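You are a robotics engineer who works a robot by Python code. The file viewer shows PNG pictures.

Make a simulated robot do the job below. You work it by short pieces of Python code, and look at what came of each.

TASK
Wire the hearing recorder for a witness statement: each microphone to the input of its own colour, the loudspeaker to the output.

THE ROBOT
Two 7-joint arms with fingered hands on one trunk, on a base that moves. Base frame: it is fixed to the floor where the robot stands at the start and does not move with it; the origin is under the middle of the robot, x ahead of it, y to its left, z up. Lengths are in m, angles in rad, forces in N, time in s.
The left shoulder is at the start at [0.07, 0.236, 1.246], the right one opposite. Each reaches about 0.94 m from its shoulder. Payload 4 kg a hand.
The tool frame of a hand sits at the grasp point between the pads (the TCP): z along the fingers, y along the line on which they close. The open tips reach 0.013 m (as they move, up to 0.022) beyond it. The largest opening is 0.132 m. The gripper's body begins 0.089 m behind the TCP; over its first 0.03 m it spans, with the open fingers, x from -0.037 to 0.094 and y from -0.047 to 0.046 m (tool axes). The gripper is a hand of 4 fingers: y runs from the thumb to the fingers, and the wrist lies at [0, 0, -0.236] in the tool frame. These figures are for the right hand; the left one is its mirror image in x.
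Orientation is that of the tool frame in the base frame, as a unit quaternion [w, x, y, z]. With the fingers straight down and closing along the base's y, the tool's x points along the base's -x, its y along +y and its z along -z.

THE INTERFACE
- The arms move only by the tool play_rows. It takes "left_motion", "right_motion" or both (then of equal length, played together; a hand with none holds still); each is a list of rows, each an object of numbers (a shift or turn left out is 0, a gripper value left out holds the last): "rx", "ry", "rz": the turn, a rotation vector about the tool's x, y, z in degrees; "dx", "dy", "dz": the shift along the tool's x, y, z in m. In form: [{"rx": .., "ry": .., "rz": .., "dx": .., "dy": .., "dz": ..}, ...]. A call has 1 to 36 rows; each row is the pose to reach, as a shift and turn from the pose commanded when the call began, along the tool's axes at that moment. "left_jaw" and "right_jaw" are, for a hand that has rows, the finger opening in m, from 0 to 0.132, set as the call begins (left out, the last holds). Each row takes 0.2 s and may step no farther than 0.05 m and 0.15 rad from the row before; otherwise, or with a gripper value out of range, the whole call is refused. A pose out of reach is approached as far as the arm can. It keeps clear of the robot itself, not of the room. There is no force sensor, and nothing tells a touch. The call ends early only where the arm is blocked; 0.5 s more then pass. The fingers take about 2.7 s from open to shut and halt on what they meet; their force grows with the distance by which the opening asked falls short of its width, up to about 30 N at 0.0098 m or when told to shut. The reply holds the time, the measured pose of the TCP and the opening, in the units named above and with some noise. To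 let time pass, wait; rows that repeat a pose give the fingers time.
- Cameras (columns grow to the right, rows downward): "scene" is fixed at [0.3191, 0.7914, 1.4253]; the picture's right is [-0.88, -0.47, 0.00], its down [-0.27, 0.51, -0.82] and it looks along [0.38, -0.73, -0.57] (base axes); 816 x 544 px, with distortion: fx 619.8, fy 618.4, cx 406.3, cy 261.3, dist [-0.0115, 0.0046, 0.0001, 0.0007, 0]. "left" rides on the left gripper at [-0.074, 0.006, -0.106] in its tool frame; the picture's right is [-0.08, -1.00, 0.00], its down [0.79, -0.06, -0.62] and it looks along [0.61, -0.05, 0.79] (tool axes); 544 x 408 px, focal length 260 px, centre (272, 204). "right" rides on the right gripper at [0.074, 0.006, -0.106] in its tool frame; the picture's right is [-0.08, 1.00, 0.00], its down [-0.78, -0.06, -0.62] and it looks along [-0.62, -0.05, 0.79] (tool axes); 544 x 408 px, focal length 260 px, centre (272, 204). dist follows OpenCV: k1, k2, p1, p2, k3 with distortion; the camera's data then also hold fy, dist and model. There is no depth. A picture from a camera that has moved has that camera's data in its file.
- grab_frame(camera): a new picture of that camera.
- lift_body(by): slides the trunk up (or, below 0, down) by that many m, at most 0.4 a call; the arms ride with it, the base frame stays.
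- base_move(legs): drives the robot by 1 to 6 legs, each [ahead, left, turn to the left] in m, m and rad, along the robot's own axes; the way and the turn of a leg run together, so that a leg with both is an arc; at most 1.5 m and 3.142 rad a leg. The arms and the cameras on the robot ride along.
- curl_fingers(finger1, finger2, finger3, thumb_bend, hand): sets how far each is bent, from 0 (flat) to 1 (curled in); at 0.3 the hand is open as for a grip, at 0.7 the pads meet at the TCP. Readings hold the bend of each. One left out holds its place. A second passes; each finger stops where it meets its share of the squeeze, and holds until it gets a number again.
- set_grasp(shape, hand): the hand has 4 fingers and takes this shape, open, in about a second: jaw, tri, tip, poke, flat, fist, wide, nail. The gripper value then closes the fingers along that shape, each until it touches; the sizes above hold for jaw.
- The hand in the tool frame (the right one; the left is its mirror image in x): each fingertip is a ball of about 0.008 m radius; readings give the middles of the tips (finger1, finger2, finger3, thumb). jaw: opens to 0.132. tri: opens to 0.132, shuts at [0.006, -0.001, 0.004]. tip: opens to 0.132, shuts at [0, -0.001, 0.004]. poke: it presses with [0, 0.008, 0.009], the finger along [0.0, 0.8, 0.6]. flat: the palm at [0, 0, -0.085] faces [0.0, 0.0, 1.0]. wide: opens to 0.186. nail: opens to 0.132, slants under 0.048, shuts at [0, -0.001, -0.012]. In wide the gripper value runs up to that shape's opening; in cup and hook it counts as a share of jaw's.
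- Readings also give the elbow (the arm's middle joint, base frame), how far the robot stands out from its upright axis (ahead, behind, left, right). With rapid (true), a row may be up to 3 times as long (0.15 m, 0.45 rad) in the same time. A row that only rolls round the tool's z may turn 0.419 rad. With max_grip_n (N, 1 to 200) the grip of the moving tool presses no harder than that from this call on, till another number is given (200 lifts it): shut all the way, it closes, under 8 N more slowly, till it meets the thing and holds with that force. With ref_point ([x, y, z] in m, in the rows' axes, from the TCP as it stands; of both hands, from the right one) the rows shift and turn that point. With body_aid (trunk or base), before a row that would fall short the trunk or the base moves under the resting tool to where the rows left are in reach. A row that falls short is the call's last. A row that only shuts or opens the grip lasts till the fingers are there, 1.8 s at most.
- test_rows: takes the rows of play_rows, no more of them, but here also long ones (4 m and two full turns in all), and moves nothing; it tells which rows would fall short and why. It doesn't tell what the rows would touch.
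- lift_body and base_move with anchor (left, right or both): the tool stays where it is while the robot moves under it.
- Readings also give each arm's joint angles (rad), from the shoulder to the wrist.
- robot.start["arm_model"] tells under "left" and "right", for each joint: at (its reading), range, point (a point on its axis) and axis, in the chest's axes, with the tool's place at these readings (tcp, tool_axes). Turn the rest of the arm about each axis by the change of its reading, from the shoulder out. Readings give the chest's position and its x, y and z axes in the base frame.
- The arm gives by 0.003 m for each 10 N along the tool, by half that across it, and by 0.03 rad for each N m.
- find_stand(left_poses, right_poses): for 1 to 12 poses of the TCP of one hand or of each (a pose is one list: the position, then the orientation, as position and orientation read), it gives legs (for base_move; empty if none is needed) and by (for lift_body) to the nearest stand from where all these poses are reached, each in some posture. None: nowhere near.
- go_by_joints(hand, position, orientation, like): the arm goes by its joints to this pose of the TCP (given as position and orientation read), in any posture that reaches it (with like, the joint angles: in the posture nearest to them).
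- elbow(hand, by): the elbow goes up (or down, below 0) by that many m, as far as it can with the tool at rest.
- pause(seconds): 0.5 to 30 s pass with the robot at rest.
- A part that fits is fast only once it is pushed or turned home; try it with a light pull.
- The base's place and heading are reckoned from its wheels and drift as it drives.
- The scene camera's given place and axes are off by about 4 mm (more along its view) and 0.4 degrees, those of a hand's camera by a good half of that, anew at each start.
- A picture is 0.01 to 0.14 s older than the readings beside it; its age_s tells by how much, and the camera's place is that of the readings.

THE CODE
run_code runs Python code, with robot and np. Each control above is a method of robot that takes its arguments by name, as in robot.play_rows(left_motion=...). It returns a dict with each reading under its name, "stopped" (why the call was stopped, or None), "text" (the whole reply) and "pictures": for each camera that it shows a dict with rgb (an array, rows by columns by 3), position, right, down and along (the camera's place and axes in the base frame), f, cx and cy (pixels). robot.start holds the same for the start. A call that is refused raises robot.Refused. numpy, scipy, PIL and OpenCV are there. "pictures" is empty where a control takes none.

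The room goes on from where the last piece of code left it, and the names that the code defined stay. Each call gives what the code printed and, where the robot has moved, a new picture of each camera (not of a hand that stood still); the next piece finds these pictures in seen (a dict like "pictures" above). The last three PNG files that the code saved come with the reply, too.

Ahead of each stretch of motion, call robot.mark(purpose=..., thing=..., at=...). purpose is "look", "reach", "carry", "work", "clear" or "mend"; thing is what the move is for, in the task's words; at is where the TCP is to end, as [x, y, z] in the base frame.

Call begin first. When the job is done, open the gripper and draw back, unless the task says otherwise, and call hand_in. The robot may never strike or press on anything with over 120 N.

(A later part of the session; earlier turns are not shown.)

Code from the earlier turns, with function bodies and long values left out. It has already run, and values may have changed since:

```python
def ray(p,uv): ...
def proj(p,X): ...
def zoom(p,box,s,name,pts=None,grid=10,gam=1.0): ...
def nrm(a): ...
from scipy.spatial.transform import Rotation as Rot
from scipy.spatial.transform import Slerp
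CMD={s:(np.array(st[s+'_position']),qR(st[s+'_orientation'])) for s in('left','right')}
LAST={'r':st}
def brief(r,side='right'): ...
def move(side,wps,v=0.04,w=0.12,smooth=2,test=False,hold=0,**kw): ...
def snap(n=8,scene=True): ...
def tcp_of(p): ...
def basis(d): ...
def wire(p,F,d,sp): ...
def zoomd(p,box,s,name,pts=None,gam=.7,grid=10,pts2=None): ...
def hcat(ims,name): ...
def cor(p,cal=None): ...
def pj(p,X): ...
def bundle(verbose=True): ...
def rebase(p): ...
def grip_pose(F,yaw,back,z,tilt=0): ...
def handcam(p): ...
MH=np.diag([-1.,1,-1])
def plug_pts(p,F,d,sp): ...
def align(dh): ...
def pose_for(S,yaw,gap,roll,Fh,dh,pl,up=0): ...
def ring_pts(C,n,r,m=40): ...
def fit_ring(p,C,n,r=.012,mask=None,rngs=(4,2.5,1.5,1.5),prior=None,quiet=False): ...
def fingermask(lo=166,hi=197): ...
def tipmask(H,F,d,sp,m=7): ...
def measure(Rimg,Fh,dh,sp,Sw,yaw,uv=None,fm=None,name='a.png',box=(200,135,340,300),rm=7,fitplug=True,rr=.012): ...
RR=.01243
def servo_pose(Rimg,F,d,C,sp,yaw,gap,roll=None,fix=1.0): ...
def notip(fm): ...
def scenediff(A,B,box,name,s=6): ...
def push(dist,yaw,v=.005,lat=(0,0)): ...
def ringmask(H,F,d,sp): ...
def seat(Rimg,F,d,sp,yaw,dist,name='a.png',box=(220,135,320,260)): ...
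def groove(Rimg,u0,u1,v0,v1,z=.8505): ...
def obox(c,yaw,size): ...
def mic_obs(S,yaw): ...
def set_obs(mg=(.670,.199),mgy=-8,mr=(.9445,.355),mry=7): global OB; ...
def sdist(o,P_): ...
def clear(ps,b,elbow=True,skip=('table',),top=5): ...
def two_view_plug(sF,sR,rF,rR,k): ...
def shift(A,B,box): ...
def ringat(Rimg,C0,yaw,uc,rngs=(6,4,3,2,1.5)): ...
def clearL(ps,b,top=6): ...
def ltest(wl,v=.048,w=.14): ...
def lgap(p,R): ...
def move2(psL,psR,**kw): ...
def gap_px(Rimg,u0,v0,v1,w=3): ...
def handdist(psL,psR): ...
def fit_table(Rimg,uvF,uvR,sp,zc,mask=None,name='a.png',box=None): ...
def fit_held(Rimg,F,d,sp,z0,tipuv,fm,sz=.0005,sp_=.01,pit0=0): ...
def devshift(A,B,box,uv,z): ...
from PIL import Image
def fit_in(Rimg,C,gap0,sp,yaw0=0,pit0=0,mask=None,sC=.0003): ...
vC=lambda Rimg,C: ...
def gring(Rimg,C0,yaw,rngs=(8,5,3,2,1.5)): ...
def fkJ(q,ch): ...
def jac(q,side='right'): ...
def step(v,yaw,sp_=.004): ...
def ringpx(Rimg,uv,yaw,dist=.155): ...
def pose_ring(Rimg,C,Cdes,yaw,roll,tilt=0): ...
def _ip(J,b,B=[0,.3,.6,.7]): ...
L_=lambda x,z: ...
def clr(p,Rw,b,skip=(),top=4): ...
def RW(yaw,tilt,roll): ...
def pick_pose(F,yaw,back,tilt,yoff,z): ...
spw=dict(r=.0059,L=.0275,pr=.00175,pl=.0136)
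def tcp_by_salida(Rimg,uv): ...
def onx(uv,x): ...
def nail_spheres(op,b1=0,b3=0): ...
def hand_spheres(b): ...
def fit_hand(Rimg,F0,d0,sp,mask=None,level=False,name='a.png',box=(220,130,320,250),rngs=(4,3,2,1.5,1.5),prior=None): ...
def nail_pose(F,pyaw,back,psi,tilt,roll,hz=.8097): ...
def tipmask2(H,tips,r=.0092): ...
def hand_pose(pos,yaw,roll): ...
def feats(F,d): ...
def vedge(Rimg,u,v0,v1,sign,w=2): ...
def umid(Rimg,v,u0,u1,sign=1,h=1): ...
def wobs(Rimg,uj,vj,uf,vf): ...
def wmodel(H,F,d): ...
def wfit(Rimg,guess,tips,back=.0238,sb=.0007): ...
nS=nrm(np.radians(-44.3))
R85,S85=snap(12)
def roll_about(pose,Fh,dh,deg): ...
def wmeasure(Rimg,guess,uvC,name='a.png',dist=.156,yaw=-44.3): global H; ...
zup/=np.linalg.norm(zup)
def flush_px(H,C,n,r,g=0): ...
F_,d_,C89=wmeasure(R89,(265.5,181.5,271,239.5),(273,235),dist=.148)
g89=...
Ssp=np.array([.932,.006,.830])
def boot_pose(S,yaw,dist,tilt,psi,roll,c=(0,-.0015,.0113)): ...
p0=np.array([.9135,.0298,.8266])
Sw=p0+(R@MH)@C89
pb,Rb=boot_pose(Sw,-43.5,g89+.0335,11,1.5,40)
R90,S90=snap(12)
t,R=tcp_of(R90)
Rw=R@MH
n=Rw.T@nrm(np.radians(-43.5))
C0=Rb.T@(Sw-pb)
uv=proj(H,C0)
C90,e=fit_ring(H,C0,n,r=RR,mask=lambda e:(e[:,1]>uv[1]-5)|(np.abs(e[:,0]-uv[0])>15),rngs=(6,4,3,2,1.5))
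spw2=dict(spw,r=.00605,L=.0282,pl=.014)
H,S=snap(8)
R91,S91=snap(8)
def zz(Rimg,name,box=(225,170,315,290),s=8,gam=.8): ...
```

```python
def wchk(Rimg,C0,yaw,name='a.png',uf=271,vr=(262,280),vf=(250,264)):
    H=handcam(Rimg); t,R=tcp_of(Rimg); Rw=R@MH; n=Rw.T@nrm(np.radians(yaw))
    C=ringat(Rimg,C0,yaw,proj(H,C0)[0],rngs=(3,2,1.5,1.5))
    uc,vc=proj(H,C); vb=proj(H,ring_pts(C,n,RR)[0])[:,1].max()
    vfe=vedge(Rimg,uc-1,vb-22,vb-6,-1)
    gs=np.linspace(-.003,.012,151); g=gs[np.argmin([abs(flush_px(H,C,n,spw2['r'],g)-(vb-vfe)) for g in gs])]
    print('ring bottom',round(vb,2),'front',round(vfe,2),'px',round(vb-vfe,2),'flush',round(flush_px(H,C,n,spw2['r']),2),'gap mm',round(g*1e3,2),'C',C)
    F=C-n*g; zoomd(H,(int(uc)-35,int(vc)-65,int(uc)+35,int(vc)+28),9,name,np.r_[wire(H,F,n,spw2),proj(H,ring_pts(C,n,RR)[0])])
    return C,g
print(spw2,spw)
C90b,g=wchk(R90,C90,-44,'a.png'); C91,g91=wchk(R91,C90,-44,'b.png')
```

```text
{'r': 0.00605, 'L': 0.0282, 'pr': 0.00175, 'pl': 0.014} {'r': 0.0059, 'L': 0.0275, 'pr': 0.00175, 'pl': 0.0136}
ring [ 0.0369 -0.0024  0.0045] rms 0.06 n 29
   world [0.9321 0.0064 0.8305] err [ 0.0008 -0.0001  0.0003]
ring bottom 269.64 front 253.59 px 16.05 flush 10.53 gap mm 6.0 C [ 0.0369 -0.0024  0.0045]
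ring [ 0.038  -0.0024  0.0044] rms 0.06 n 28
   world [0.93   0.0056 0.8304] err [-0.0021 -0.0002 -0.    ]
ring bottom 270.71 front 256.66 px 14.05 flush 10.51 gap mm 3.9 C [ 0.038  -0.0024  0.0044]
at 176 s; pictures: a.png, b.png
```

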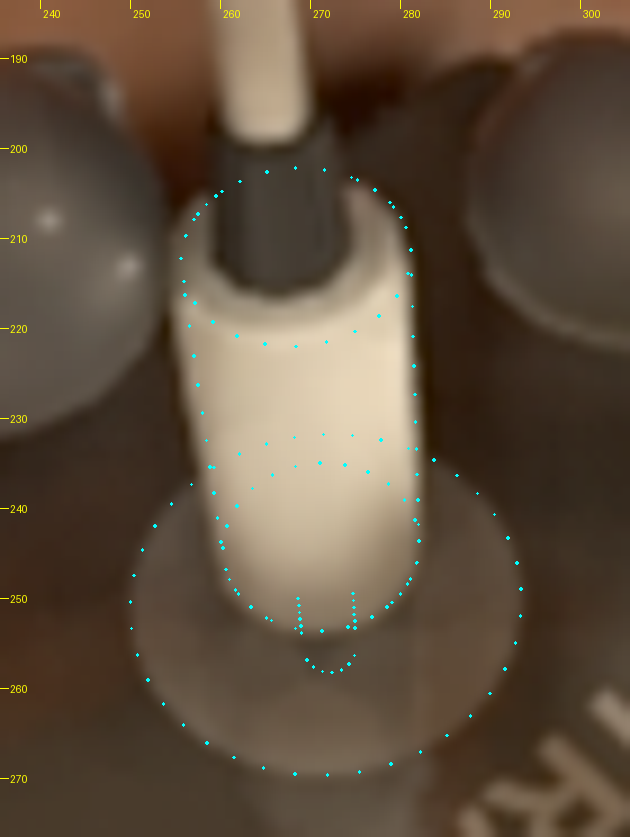

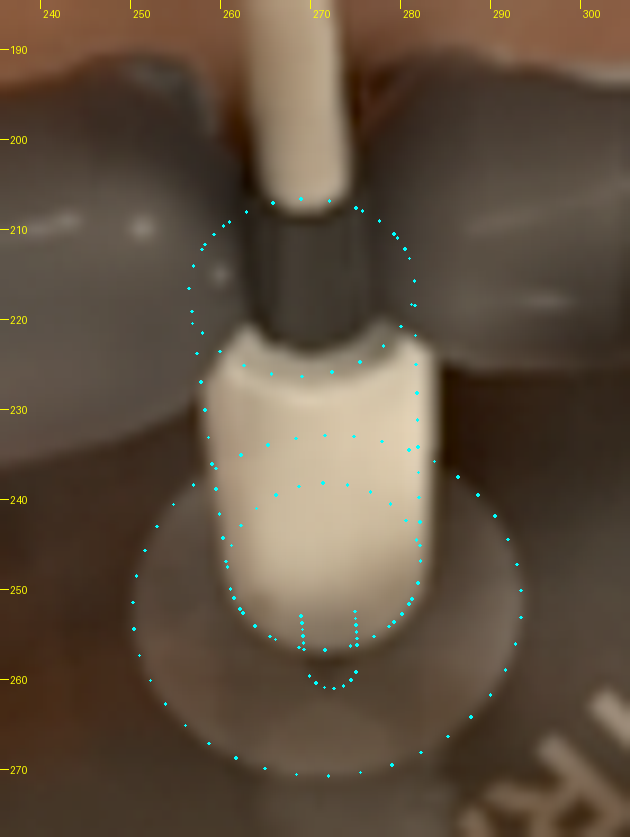

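```python
P91=CMD['right']
r=step([6.5,-0.7,0.3],-44)
R92,S92=snap(8)
print(devshift(S85,S92,(272,136,335,170),(303,153),.944))
C92,g92=wchk(R92,C91-np.array([.003,0,0]),-44,'b.png')
```

```text
t 176.9 stopped None pos [0.9137, 0.035, 0.8252] err [-0.002   0.0029  0.0025] rot [ 0.46 -0.62  0.28] w 0.0 bend [0.11, 0.77, 0.26, 0.9]
  tips [[0.0229, 0.0925, -0.0034], [-0.0006, 0.0028, -0.0123], [-0.0229, 0.0783, 0.003], [0.0003, -0.0059, -0.014]] q [1.391, 1.087, -1.955, 1.838, -0.305, -0.288, 1.318] elbow [0.5596, -0.2488, 1.1937] chest [0.3042, 0.2789, 1.2402]
(array([ 0.0097, -0.0117,  0.    ]), 0.847)
ring [ 0.057  -0.0034 -0.0124] rms 0.37 n 12
   world [ 0.9561 -0.0047  0.8221] err [-0.0018  0.0036  0.0015]
ring bottom 267.78 front 246.28 px 21.5 flush 8.88 gap mm 12.0 C [ 0.057  -0.0034 -0.0124]
at 177 s; pictures: scene, right, b.png
```

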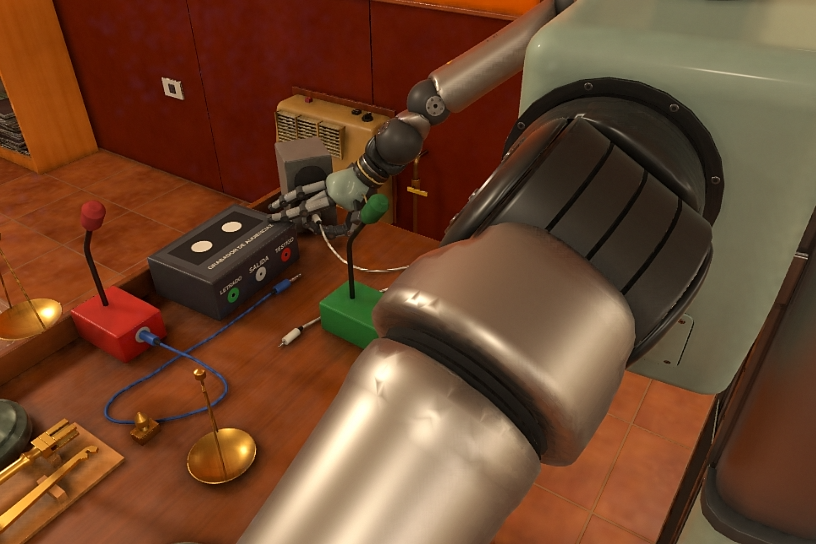

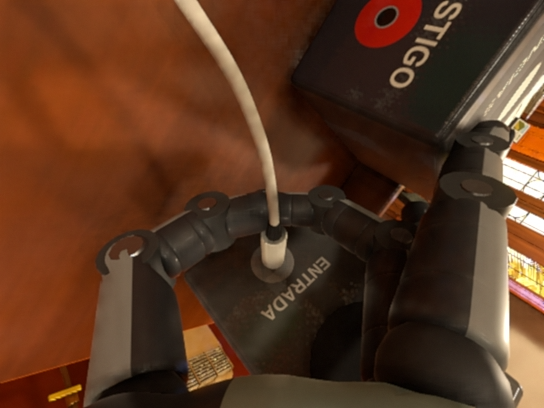

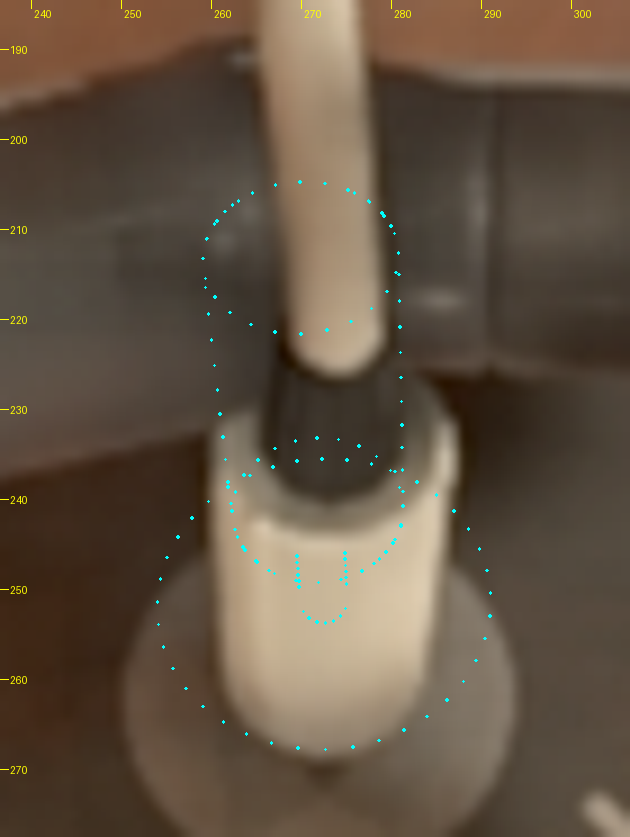

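```python
C92,g92=wchk(R92,np.array([.0405,-.0024,-.002]),-44,'b.png')
zoom(S91,(255,125,365,255),6,'t1.png',gam=.7); zoom(S92,(255,125,365,255),6,'t2.png',gam=.7)
hcat([Image.open('t1.png'),Image.open('t2.png')],'a.png')
zoom(R92,(150,150,450,400),4,'c.png',gam=.7,grid=20)
p,R=CMD['right']
print(clr(p,R@MH,['n',0.0,.11,.26],top=8))
print(OB)
```

```text
ring [ 0.0469 -0.0033 -0.007 ] rms 0.3 n 11
   world [0.9465 0.001  0.8246] err [-0.0018  0.0036  0.0015]
ring bottom 264.5 front 245.9 px 18.6 flush 9.38 gap mm 10.5 C [ 0.0469 -0.0033 -0.007 ]
[(-1.8, 'rec', 'f1'), (4.3, 'spk', 'f3'), (8.2, 'table', 'th'), (12.8, 'spk', 'box'), (13.3, 'rec', 'f3'), (13.3, 'spk', 'palm'), (22.4, 'spk', 'th'), (24.5, 'spk', 'f2')]
{'rec': ('box', array([0.9787, 0.182 , 0.838 ]), array([[ 0.9992,  0.0393,  0.    ],
       [-0.0393,  0.9992, -0.    ],
       [-0.    ,  0.    ,  1.    ]]), array([0.0685, 0.0995, 0.0375])), 'spk': ('box', array([ 0.9667, -0.0279,  0.872 ]), array([[ 0.7157,  0.6984,  0.    ],
       [-0.6984,  0.7157, -0.    ],
       [-0.    ,  0.    ,  1.    ]]), array([0.048, 0.041, 0.072])), 'pan': ('cap', array([0.729, 0.486, 0.8  ]), array([0.729, 0.486, 0.81 ]), 0.046), 'stem': ('cap', array([0.727, 0.485, 0.8  ]), array([0.727, 0.485, 0.96 ]), 0.01), 'pan2': ('cap', array([0.97, 0.5 , 0.95]), array([0.97, 0.5 , 1.2 ]), 0.06), 'table': ('box', array([0.835 , 0.4   , 0.7755]), array([[ 0.9947,  0.1028,  0.    ],
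       [-0.1028,  0.9947, -0.    ],
       [-0.    ,  0.    ,  1.    ]]), array([0.29 , 0.49 , 0.025])), 'gbase': ('box', array([0.7084, 0.1964, 0.826 ]), array([[ 0.9877,  0.1564,  0.    ],
       [-0.1564,  0.9877, -0.    ],
       [-0.    ,  0.    ,  1.    ]]), array([0.055, 0.037, 0.026])), 'gneck': ('cap', array([0.7333, 0.1899, 0.85  ]), array([0.7333, 0.1899, 0.95  ]), 0.005), 'gneck2': ('cap', array([0.7333, 0.1899, 0.95  ]), array([0.7045, 0.194 , 0.992 ]), 0.005), 'ghead': ('cap', array([0.7006, 0.1945, 0.999 ]), array([0.6828, 0.197 , 1.028 ]), 0.018), 'rbase': ('box', array([1.0213, 0.3746, 0.826 ]), array([[ 0.9957,  0.0924,  0.    ],
       [-0.0924,  0.9957, -0.    ],
       [-0.    ,  0.    ,  1.    ]]), array([0.055, 0.037, 0.026])), 'rneck': ('cap', array([1.0422, 0.3727, 0.85  ]), array([1.0422, 0.3727, 0.95  ]), 0.005), 'rneck2': ('cap', array([1.0422, 0.3727, 0.95  ]), array([1.0133, 0.3754, 0.992 ]), 0.005), 'rhead': ('cap', array([1.0093, 0.3757, 0.999 ]), array([0.9914, 0.3774, 1.028 ]), 0.018), 'base2': ('cap', array([0.662, 0.635, 0.8  ]), array([0.662, 0.635, 0.81 ]), 0.075), 'pan3': ('cap', array([0.746, 0.746, 0.8  ]), array([0.746, 0.746, 0.95 ]), 0.05), 'b2': ('cap', array([0.9665, 0.3797, 0.83  ]), array([0.9267, 0.3834, 0.83  ]), 0.007), 'b1': ('cap', array([0.872 , 0.13  , 0.8075]), array([0.882 , 0.19  , 0.8075]), 0.007)}
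at 177 s; pictures: t2.png, a.png, c.png
```

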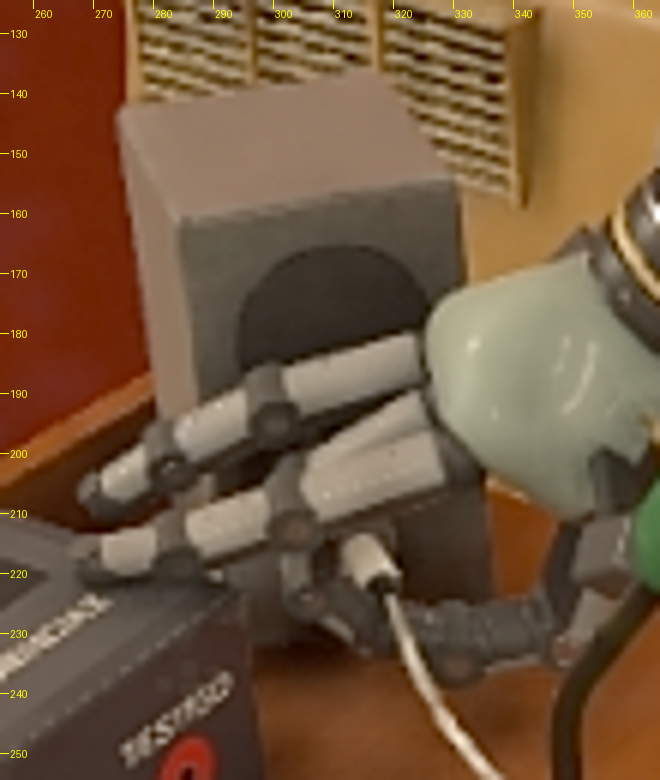

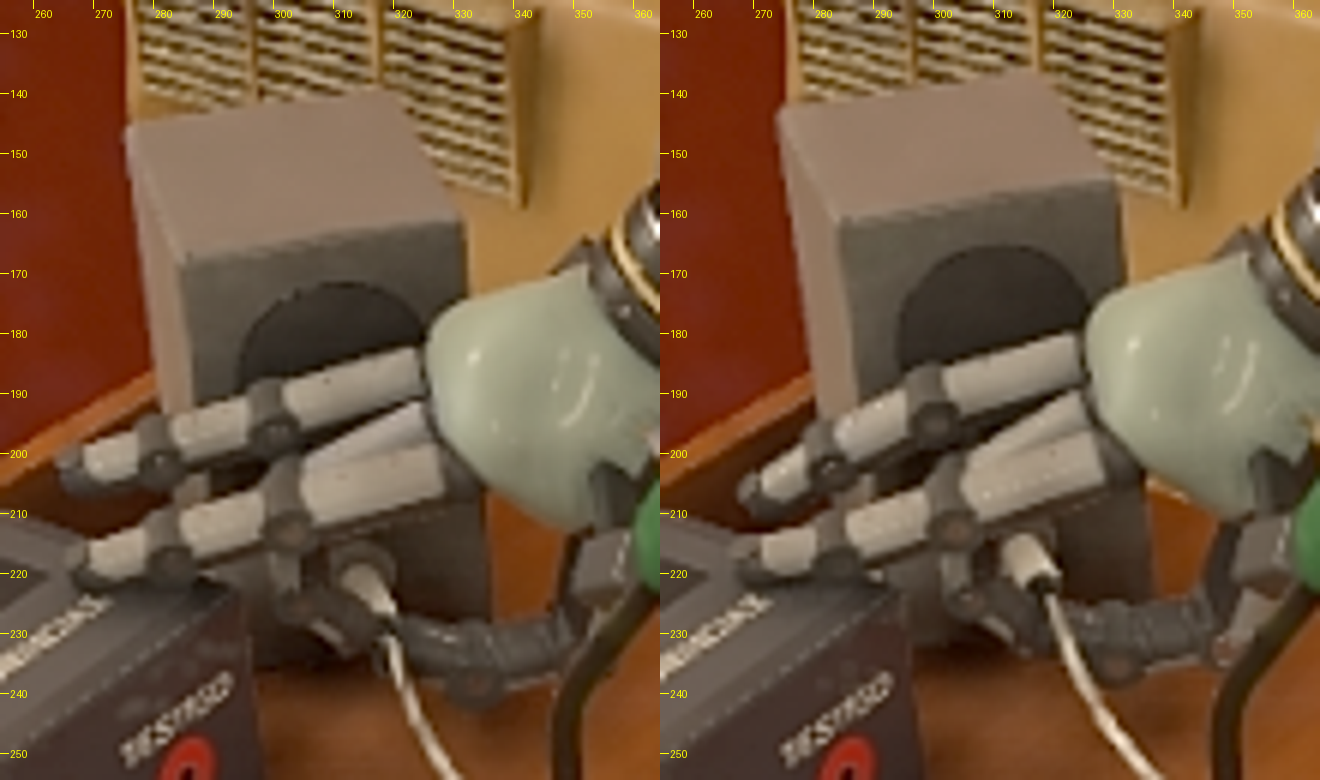

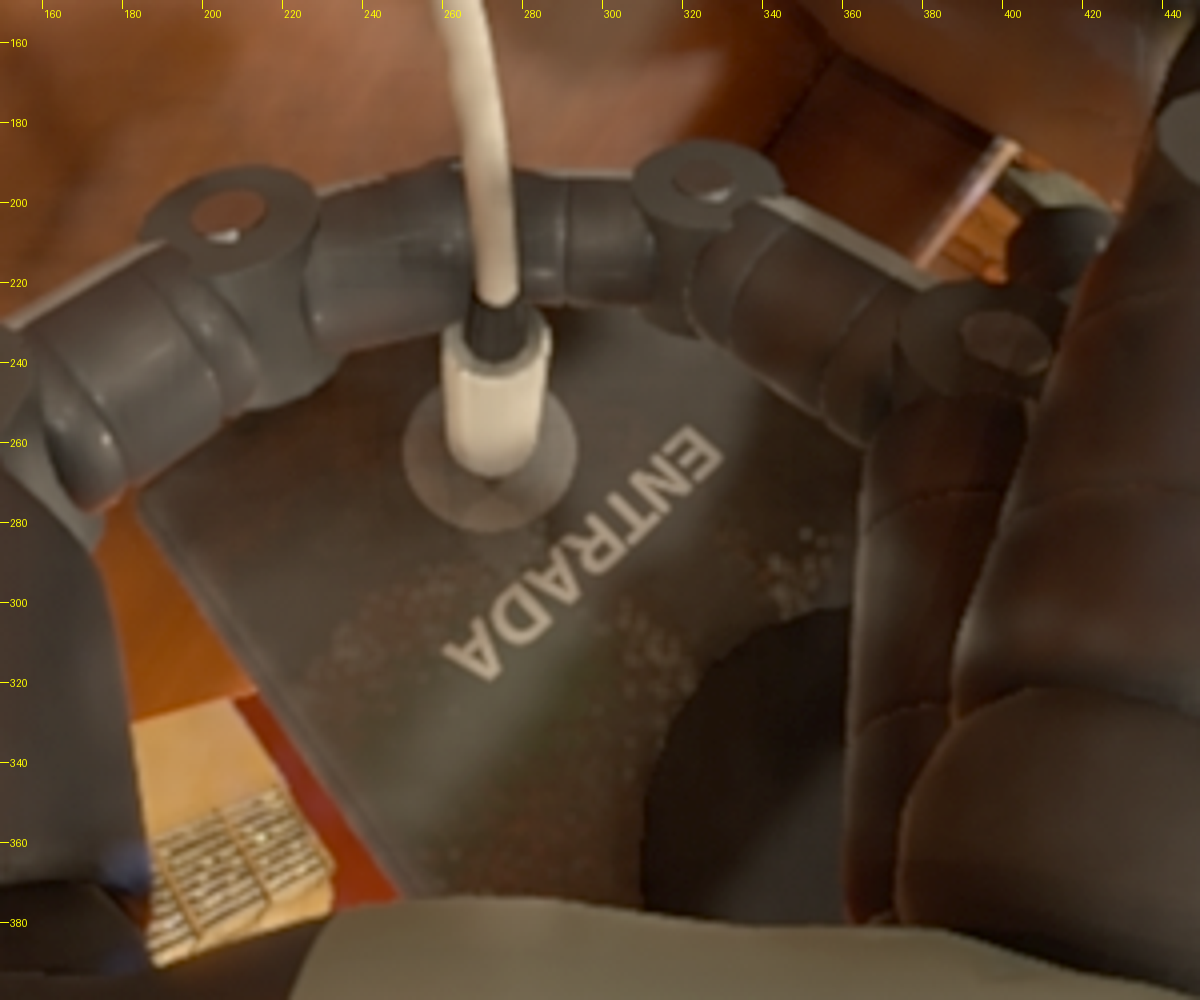

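```python
robot.mark(purpose='mend',thing='loudspeaker, set its front down again',at=list(map(float,P91[0])))
r=move('right',[(P91[0]-nS*0.001-np.array([0,0,.001]),P91[1])],v=.008,right_jaw=0.007)
r=move('right',[(P91[0]-nS*0.001+zup*.003,P91[1])],v=.008,right_jaw=0.018)
R93,S93=snap(8)
print(devshift(S85,S93,(272,136,335,170),(303,153),.944))
zz(R93,'a.png')
```

```text
t 178.0 stopped None pos [0.9086, 0.0356, 0.8217] err [-0.0022 -0.0022  0.0003] rot [-0.03 -0.24 -0.26] w 0.0078 bend [0.01, 0.73, 0.04, 0.9]
  tips [[0.0235, 0.1026, -0.0121], [0.0003, 0.0119, -0.0105], [-0.0228, 0.1, -0.0097], [0.0, -0.0133, -0.0131]] q [1.414, 1.08, -1.986, 1.854, -0.305, -0.311, 1.337] elbow [0.5617, -0.2507, 1.1956] chest [0.3063, 0.2784, 1.2415]
t 178.8 stopped None pos [0.9088, 0.0352, 0.8244] err [-0.0005 -0.001  -0.0001] rot [ 0.01 -0.14 -0.23] w 0.0167 bend [0.01, 0.7, 0.02, 0.53]
  tips [[0.0233, 0.1023, -0.0134], [0.0, 0.0164, -0.0102], [-0.0226, 0.1014, -0.0121], [-0.0001, -0.0191, -0.0129]] q [1.417, 1.089, -1.984, 1.862, -0.312, -0.311, 1.337] elbow [0.5564, -0.2509, 1.2008] chest [0.3061, 0.2786, 1.2415]
(array([0., 0., 0.]), 0.934)
at 179 s; pictures: scene, right, a.png
```

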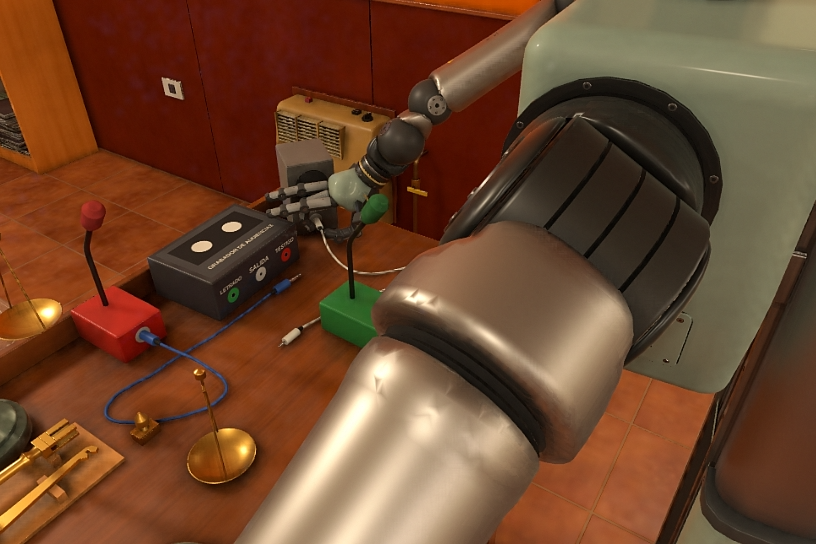

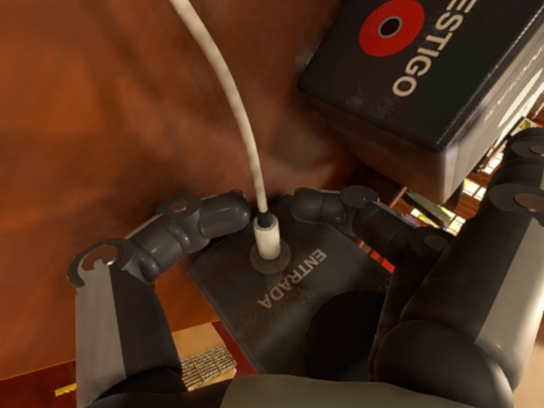

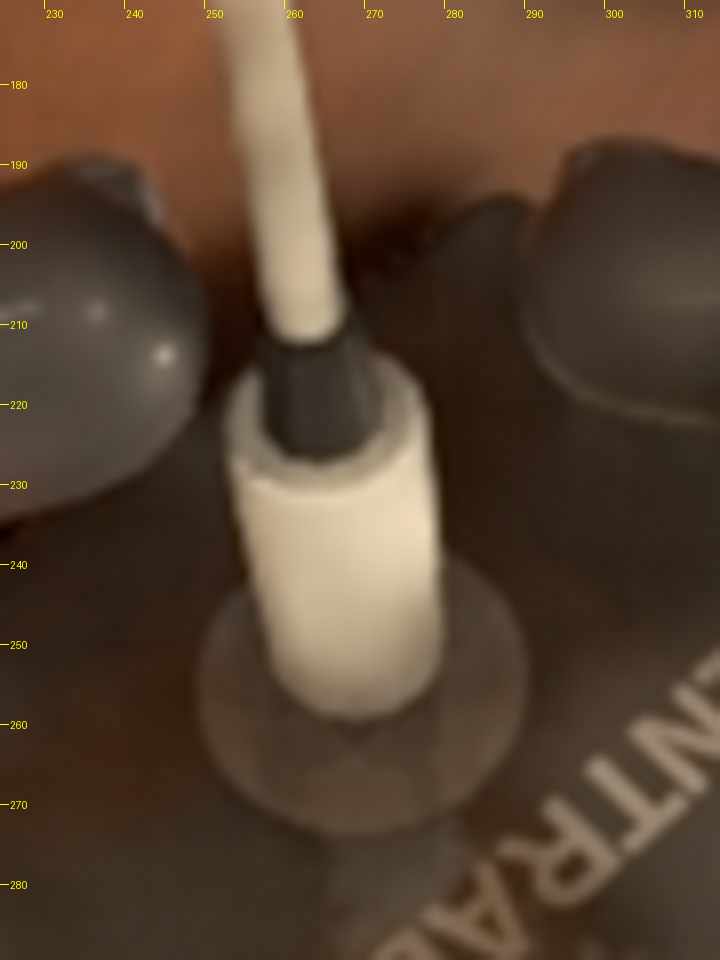

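```python
C93,g93=wchk(R93,np.array([.044,-.001,-.001]),-44,'b.png')
print(shift(S85,S93,(272,136,335,170)))
print(MH)
for b in [(0,.62,0,.62),(0,.68,0,.68),(0,.7,0,.7)]:
    Sp,nm=hand_spheres(b); 
    for k in ('f2','th','f1'):
        print(b,k,Sp[np.array(nm)==k][-1].round(4))
```

```text
ring [ 0.0448 -0.0042  0.0011] rms 0.09 n 27
   world [ 0.9345 -0.0005  0.8287] err [-0.0007 -0.0003 -0.0013]
ring bottom 273.55 front 259.05 px 14.5 flush 10.12 gap mm 5.2 C [ 0.0448 -0.0042  0.0011]
(array([0., 0.]), 0.934)
[[-1.  0.  0.]
 [ 0.  1.  0.]
 [ 0.  0. -1.]]
(0, 0.62, 0, 0.62) f2 [0.     0.0388 0.0832 0.013 ]
(0, 0.62, 0, 0.62) th [ 0.     -0.0361  0.0824  0.013 ]
(0, 0.62, 0, 0.62) f1 [-0.023   0.0442  0.0857  0.013 ]
(0, 0.68, 0, 0.68) f2 [0.    0.038 0.083 0.013]
(0, 0.68, 0, 0.68) th [ 0.     -0.0348  0.0821  0.013 ]
(0, 0.68, 0, 0.68) f1 [-0.023   0.0442  0.0857  0.013 ]
(0, 0.7, 0, 0.7) f2 [0.     0.0378 0.083  0.013 ]
(0, 0.7, 0, 0.7) th [ 0.     -0.0344  0.082   0.013 ]
(0, 0.7, 0, 0.7) f1 [-0.023   0.0442  0.0857  0.013 ]
at 179 s; pictures: b.png
```

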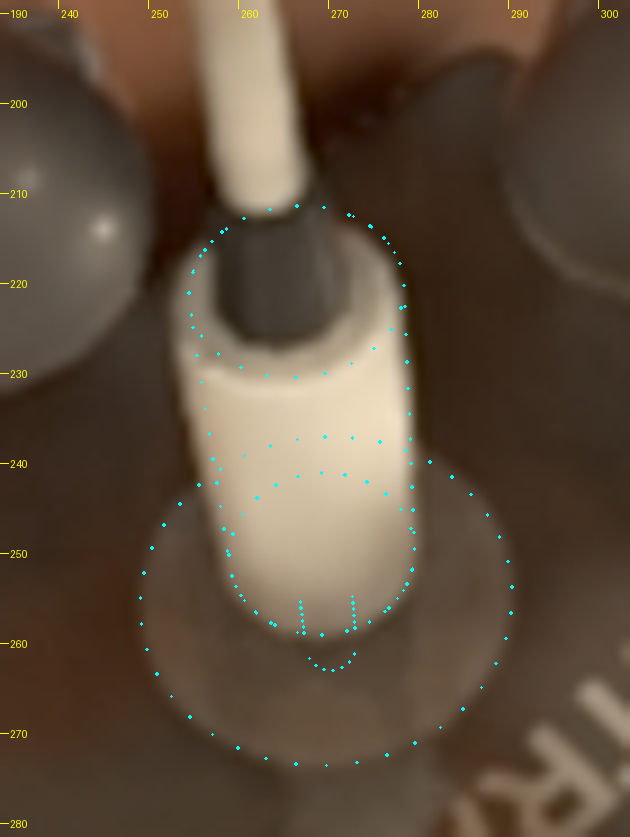

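```python
def spk_track(S): return devshift(S85,S,(286,158,327,178),(305,165),.94)
print(spk_track(S91),spk_track(S92),spk_track(S93))
zoom(S85,(265,130,345,200),8,'t1.png',gam=.7); zoom(S93,(265,130,345,200),8,'t2.png',gam=.7)
hcat([Image.open('t1.png'),Image.open('t2.png')],'a.png')
p,R=CMD['right']; Sw=p+(R@MH)@C93; print('ring cmd-frame',Sw)
o=OB['spk']; OB['spk']=('box',o[1]+np.array([.0035,-.0045,0]),o[2],o[3])
for roll in (30,35,40):
  for tilt in (6,11):
    for dist in (.040,.0335):
        pp,Rw=boot_pose(Sw,-44,dist,tilt,1.5,roll,c=(0,.001,-.0035))
        print(roll,tilt,dist,pp.round(4),clr(pp,Rw,(0,.62,0,.62) if dist>.035 else (0,.69,0,.69),top=5))
```

```text
(array([-0.0002, -0.0001,  0.    ]), 0.995) (array([ 0.0152, -0.0215,  0.    ]), 0.989) (array([ 0.0017, -0.0069,  0.    ]), 0.986)
ring cmd-frame [ 0.9353 -0.0001  0.8299]
30 6 0.04 [0.9044 0.026  0.8325] [(3.1, 'spk', 'box'), (8.6, 'rec', 'f1'), (9.3, 'table', 'th'), (10.5, 'spk', 'palm'), (11.9, 'spk', 'f3')]
30 6 0.0335 [0.9091 0.0215 0.8325] [(3.1, 'spk', 'box'), (4.0, 'spk', 'palm'), (5.4, 'spk', 'f3'), (8.6, 'rec', 'f1'), (15.5, 'table', 'th')]
30 11 0.04 [0.9042 0.0263 0.8324] [(6.5, 'rec', 'f1'), (7.7, 'spk', 'box'), (9.4, 'table', 'th'), (16.3, 'spk', 'f3'), (16.7, 'rec', 'f3')]
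30 11 0.0335 [0.9089 0.0218 0.8324] [(5.2, 'spk', 'box'), (6.5, 'rec', 'f1'), (10.0, 'spk', 'f3'), (13.6, 'spk', 'palm'), (15.5, 'table', 'th')]
35 6 0.04 [0.9043 0.0259 0.8322] [(7.6, 'table', 'th'), (10.5, 'spk', 'palm'), (11.7, 'spk', 'box'), (11.9, 'spk', 'f3'), (15.4, 'rec', 'f1')]
35 6 0.0335 [0.909  0.0214 0.8322] [(4.1, 'spk', 'palm'), (5.4, 'spk', 'f3'), (11.6, 'spk', 'box'), (14.6, 'table', 'th'), (15.4, 'rec', 'f1')]
35 11 0.04 [0.9041 0.0261 0.8322] [(7.6, 'table', 'th'), (13.4, 'rec', 'f1'), (15.6, 'spk', 'box'), (15.9, 'spk', 'f3'), (20.1, 'spk', 'palm')]
35 11 0.0335 [0.9088 0.0216 0.8322] [(9.4, 'spk', 'f3'), (13.4, 'rec', 'f1'), (13.7, 'spk', 'palm'), (13.8, 'spk', 'box'), (14.6, 'table', 'th')]
40 6 0.04 [0.9042 0.0258 0.832 ] [(6.0, 'table', 'th'), (11.9, 'spk', 'f3'), (12.5, 'spk', 'palm'), (19.7, 'spk', 'box'), (21.7, 'rec', 'f1')]
40 6 0.0335 [0.9088 0.0212 0.832 ] [(5.4, 'spk', 'f3'), (6.4, 'spk', 'palm'), (13.7, 'table', 'th'), (19.7, 'spk', 'box'), (21.7, 'rec', 'f1')]
40 11 0.04 [0.904  0.026  0.8319] [(6.0, 'table', 'th'), (15.4, 'spk', 'f3'), (19.9, 'rec', 'f1'), (21.7, 'spk', 'palm'), (23.3, 'spk', 'box')]
40 11 0.0335 [0.9086 0.0215 0.8319] [(8.9, 'spk', 'f3'), (13.7, 'table', 'th'), (15.5, 'spk', 'palm'), (19.9, 'rec', 'f1'), (21.9, 'spk', 'box')]
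at 179 s; pictures: t1.png, t2.png, a.png
```

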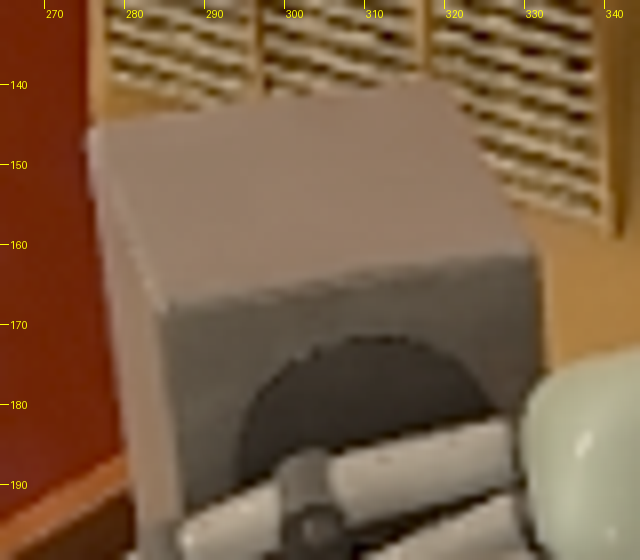

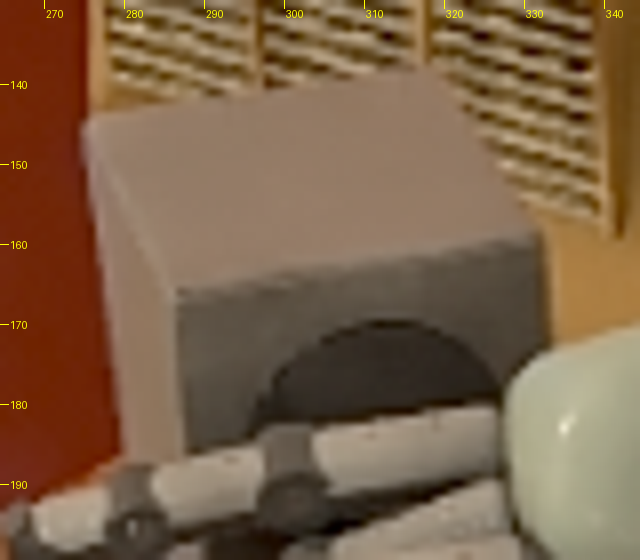

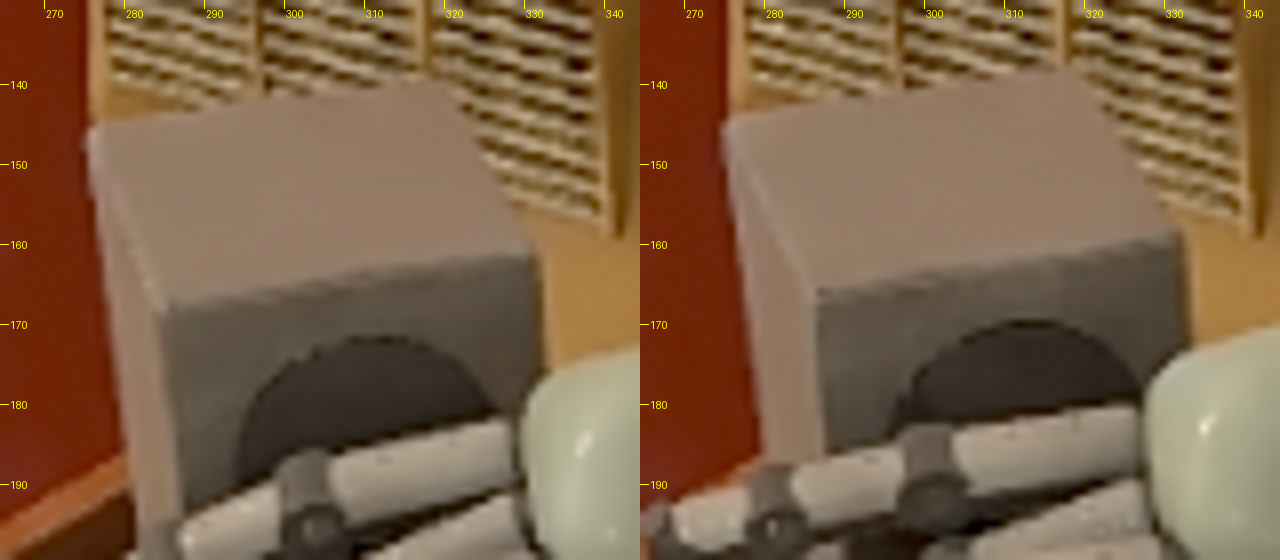

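```python
YS=-42.3; nS=nrm(np.radians(YS))
pp,Rw=boot_pose(Sw-np.array([0,0,.0008]),YS,.0402,11,1.0,38,c=(0,.001,-.0035))
robot.mark(purpose='mend',thing='loudspeaker cable plug, grip anew behind its barrel',at=list(map(float,pp)))
r=move('right',[(pp,Rw@MH)],v=.02)
r=robot.curl_fingers(finger1=0.02,finger2=.62,finger3=0.02,thumb_bend=.62,hand='right'); LAST['r']=r; brief(r)
R94,S94=snap(8)
zz(R94,'a.png',box=(220,150,320,270))
```

```text
t 179.4 stopped None pos [0.9018, 0.0244, 0.8324] err [-0.0013 -0.0008  0.0012] rot [-0.04 -0.34 -0.25] w 0.0176 bend [0.01, 0.7, 0.02, 0.53]
  tips [[0.0233, 0.1023, -0.0134], [0.0, 0.0164, -0.0102], [-0.0226, 0.1014, -0.0121], [-0.0001, -0.0191, -0.0129]] q [1.449, 1.117, -1.977, 1.878, -0.38, -0.286, 1.34] elbow [0.5493, -0.2558, 1.2065] chest [0.3059, 0.2785, 1.2415]
t 180.6 stopped None pos [0.9019, 0.0244, 0.8319] err [-0.0012 -0.0008  0.0007] rot [ 0.04 -0.09 -0.25] w 0.1056 bend [0.02, 0.7, 0.02, 0.62]
  tips [[0.023, 0.1015, -0.0117], [-0.0008, 0.0115, -0.0003], [-0.0226, 0.1014, -0.0121], [-0.0003, -0.0158, -0.0015]] q [1.449, 1.115, -1.977, 1.876, -0.38, -0.286, 1.34] elbow [0.5558, -0.2565, 1.2047] chest [0.306, 0.2787, 1.2415]
at 181 s; pictures: scene, right, a.png
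```

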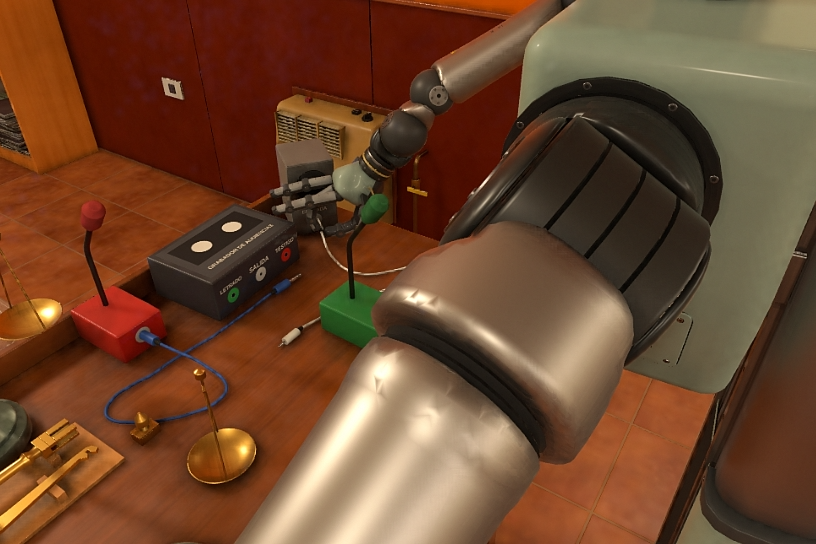

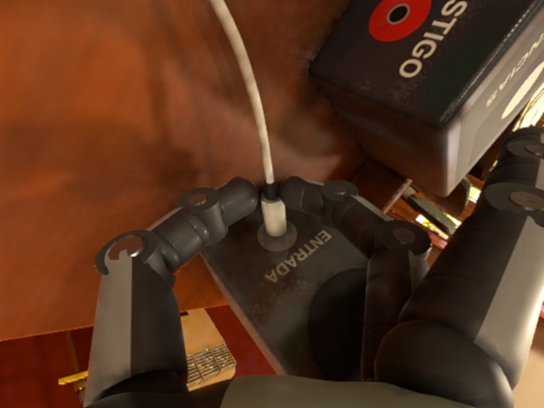

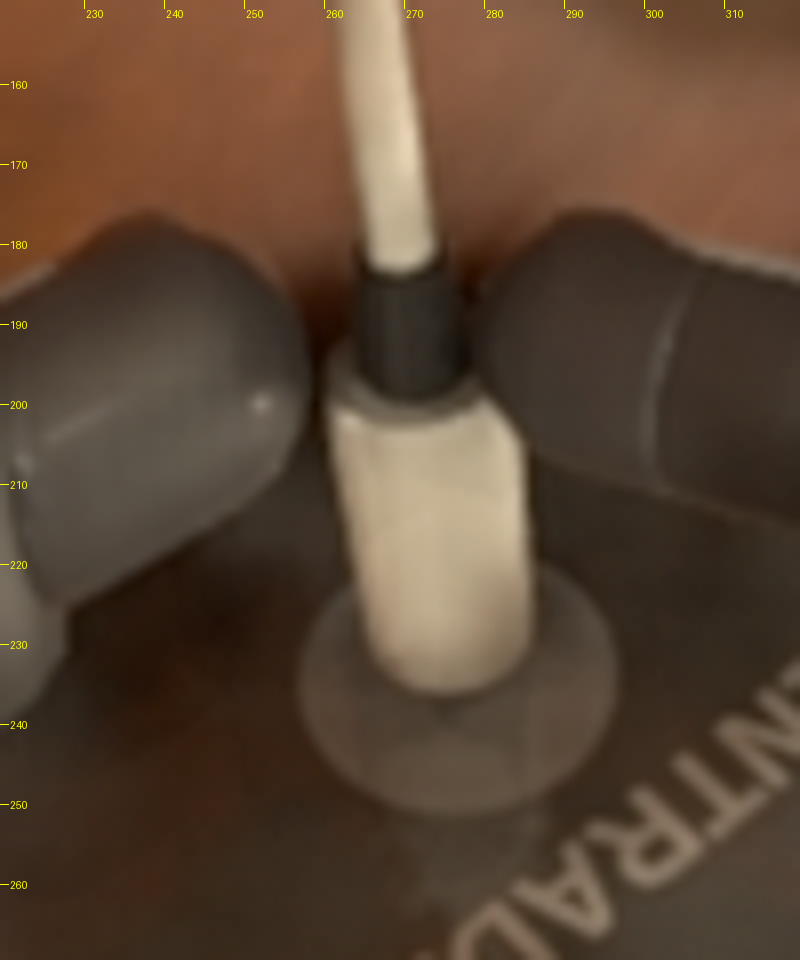

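```python
r=robot.grab_frame(camera='right'); print(r.keys())
if 'right_fingertips' in r: LAST['r']=r; brief(r)
R94,S94=snap(8)
H=handcam(R94); o,dd=ray(H,(276.5,235)); C94,g94=wchk(R94,o+dd*.168,YS,'b.png')
n=(CMD['right'][1]@MH).T@nS; print('axis at x=0',C94-n*C94[0]/n[0], C94[0]/n[0])
```

```text
dict_keys(['stopped', 'text', 'taken', 'pictures'])
ring [ 0.0391  0.0006 -0.0104] rms 0.05 n 29
   world [0.9332 0.0008 0.8298] err [-0.0015  0.0007 -0.    ]
ring bottom 251.14 front 235.89 px 15.25 flush 9.21 gap mm 6.6 C [ 0.0391  0.0006 -0.0104]
axis at x=0 [ 0.      0.0013 -0.0028] 0.03979183883092714
at 181 s; pictures: b.png
```

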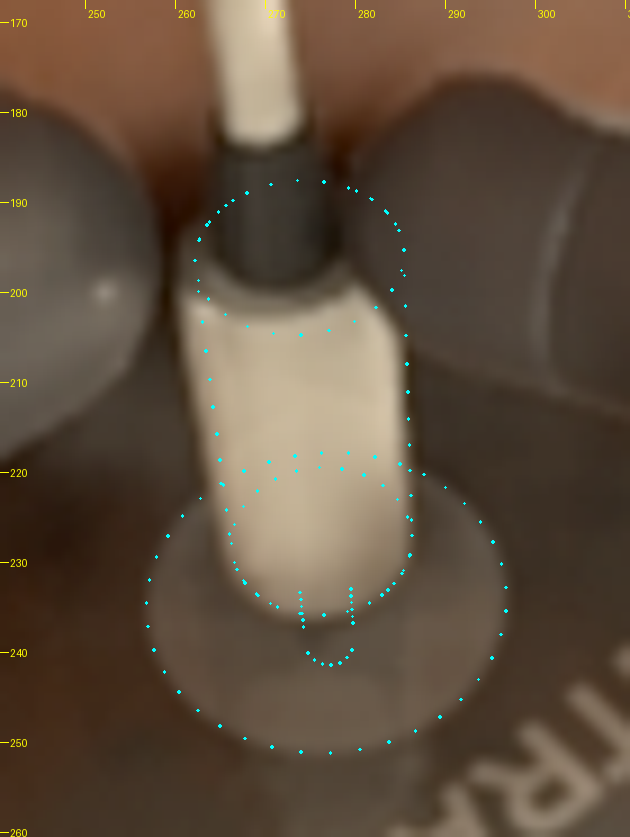

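```python
r=robot.curl_fingers(finger2=.62,thumb_bend=.62,hand='right'); LAST['r']=r; brief(r)
R95,S95=snap(8)
C95,g95=wchk(R95,C94,YS,'b.png')
n=(CMD['right'][1]@MH).T@nS; print('axis at x=0',C95-n*C95[0]/n[0], C95[0]/n[0])
```

```text
t 181.5 stopped None pos [0.9018, 0.0245, 0.8315] err [-0.0013 -0.0007  0.0003] rot [ 0.04 -0.09 -0.25] w 0.1125 bend [0.02, 0.62, 0.02, 0.62]
  tips [[0.023, 0.1015, -0.0117], [-0.0007, 0.0221, 0.0051], [-0.0226, 0.1014, -0.0121], [0.0001, -0.0232, 0.0031]] q [1.447, 1.115, -1.979, 1.876, -0.38, -0.286, 1.34] elbow [0.5518, -0.2582, 1.208] chest [0.3062, 0.2786, 1.2415]
ring [ 0.0391  0.0008 -0.0101] rms 0.06 n 29
   world [0.9334 0.0007 0.8299] err [-0.0012  0.0006 -0.0004]
ring bottom 251.53 front 236.53 px 15.0 flush 9.23 gap mm 6.3 C [ 0.0391  0.0008 -0.0101]
axis at x=0 [ 0.      0.0015 -0.0025] 0.03982465258112788
at 182 s; pictures: scene, right, b.png
```

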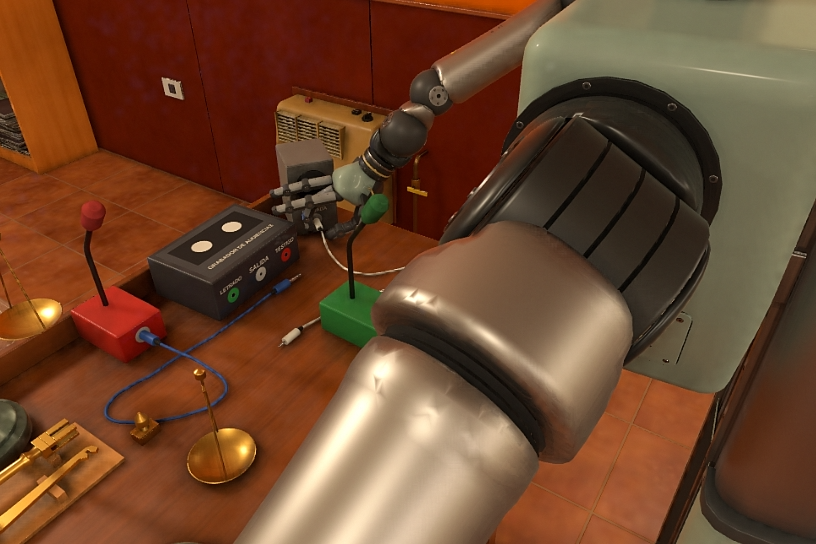

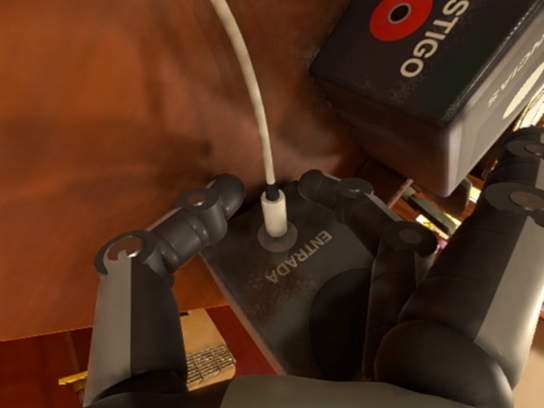

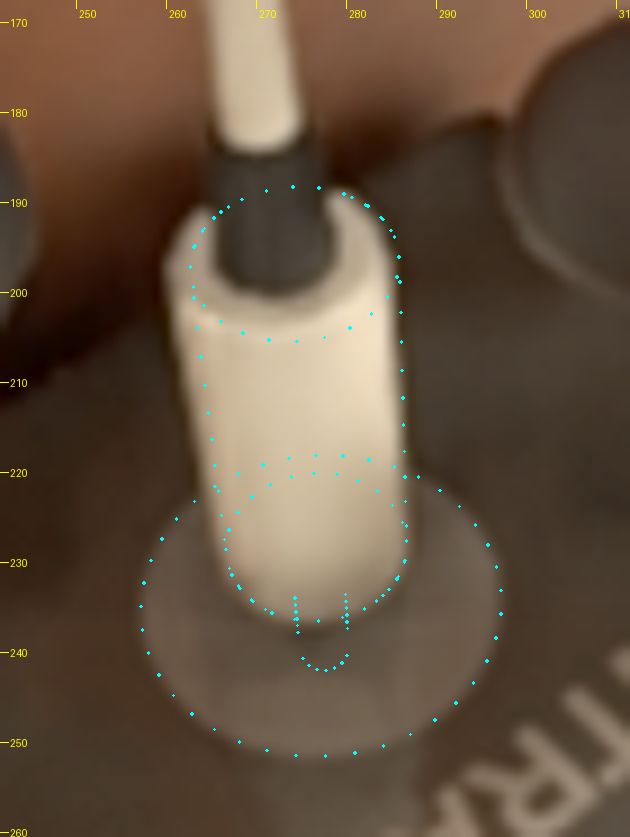

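```python
robot.mark(purpose='work',thing='loudspeaker cable plug, push it home in the loudspeaker',at=list(map(float,CMD['right'][0]+nS*0.006)))
r=robot.curl_fingers(finger2=.785,thumb_bend=.74,hand='right'); LAST['r']=r; brief(r)
R96,S96=snap(8)
C96,g96=wchk(R96,C95,YS,'b.png')
n=(CMD['right'][1]@MH).T@nS; print('axis at x=0',C96-n*C96[0]/n[0], C96[0]/n[0]); print(spk_track(S96))
```

```text
t 182.7 stopped None pos [0.9001, 0.0242, 0.8285] err [-0.003  -0.001  -0.0027] rot [-0.02  0.05 -0.24] w 0.0942 bend [0.02, 0.67, 0.02, 0.7]
  tips [[0.023, 0.1015, -0.0117], [-0.0001, 0.0142, 0.0036], [-0.0226, 0.1014, -0.0121], [0.0007, -0.0039, 0.0024]] q [1.445, 1.115, -1.979, 1.876, -0.38, -0.286, 1.34] elbow [0.5518, -0.2582, 1.208] chest [0.3061, 0.2786, 1.2415]
ring [ 0.039   0.0018 -0.0096] rms 0.37 n 13
   world [0.9326 0.0006 0.829 ] err [-0.0022  0.0001 -0.0021]
ring bottom 252.02 front 238.27 px 13.75 flush 9.26 gap mm 4.9 C [ 0.039   0.0018 -0.0096]
axis at x=0 [ 0.      0.0025 -0.002 ] 0.03978386266288649
(array([ 0.0027, -0.0064,  0.    ]), 0.985)
at 183 s; pictures: scene, right, b.png
```

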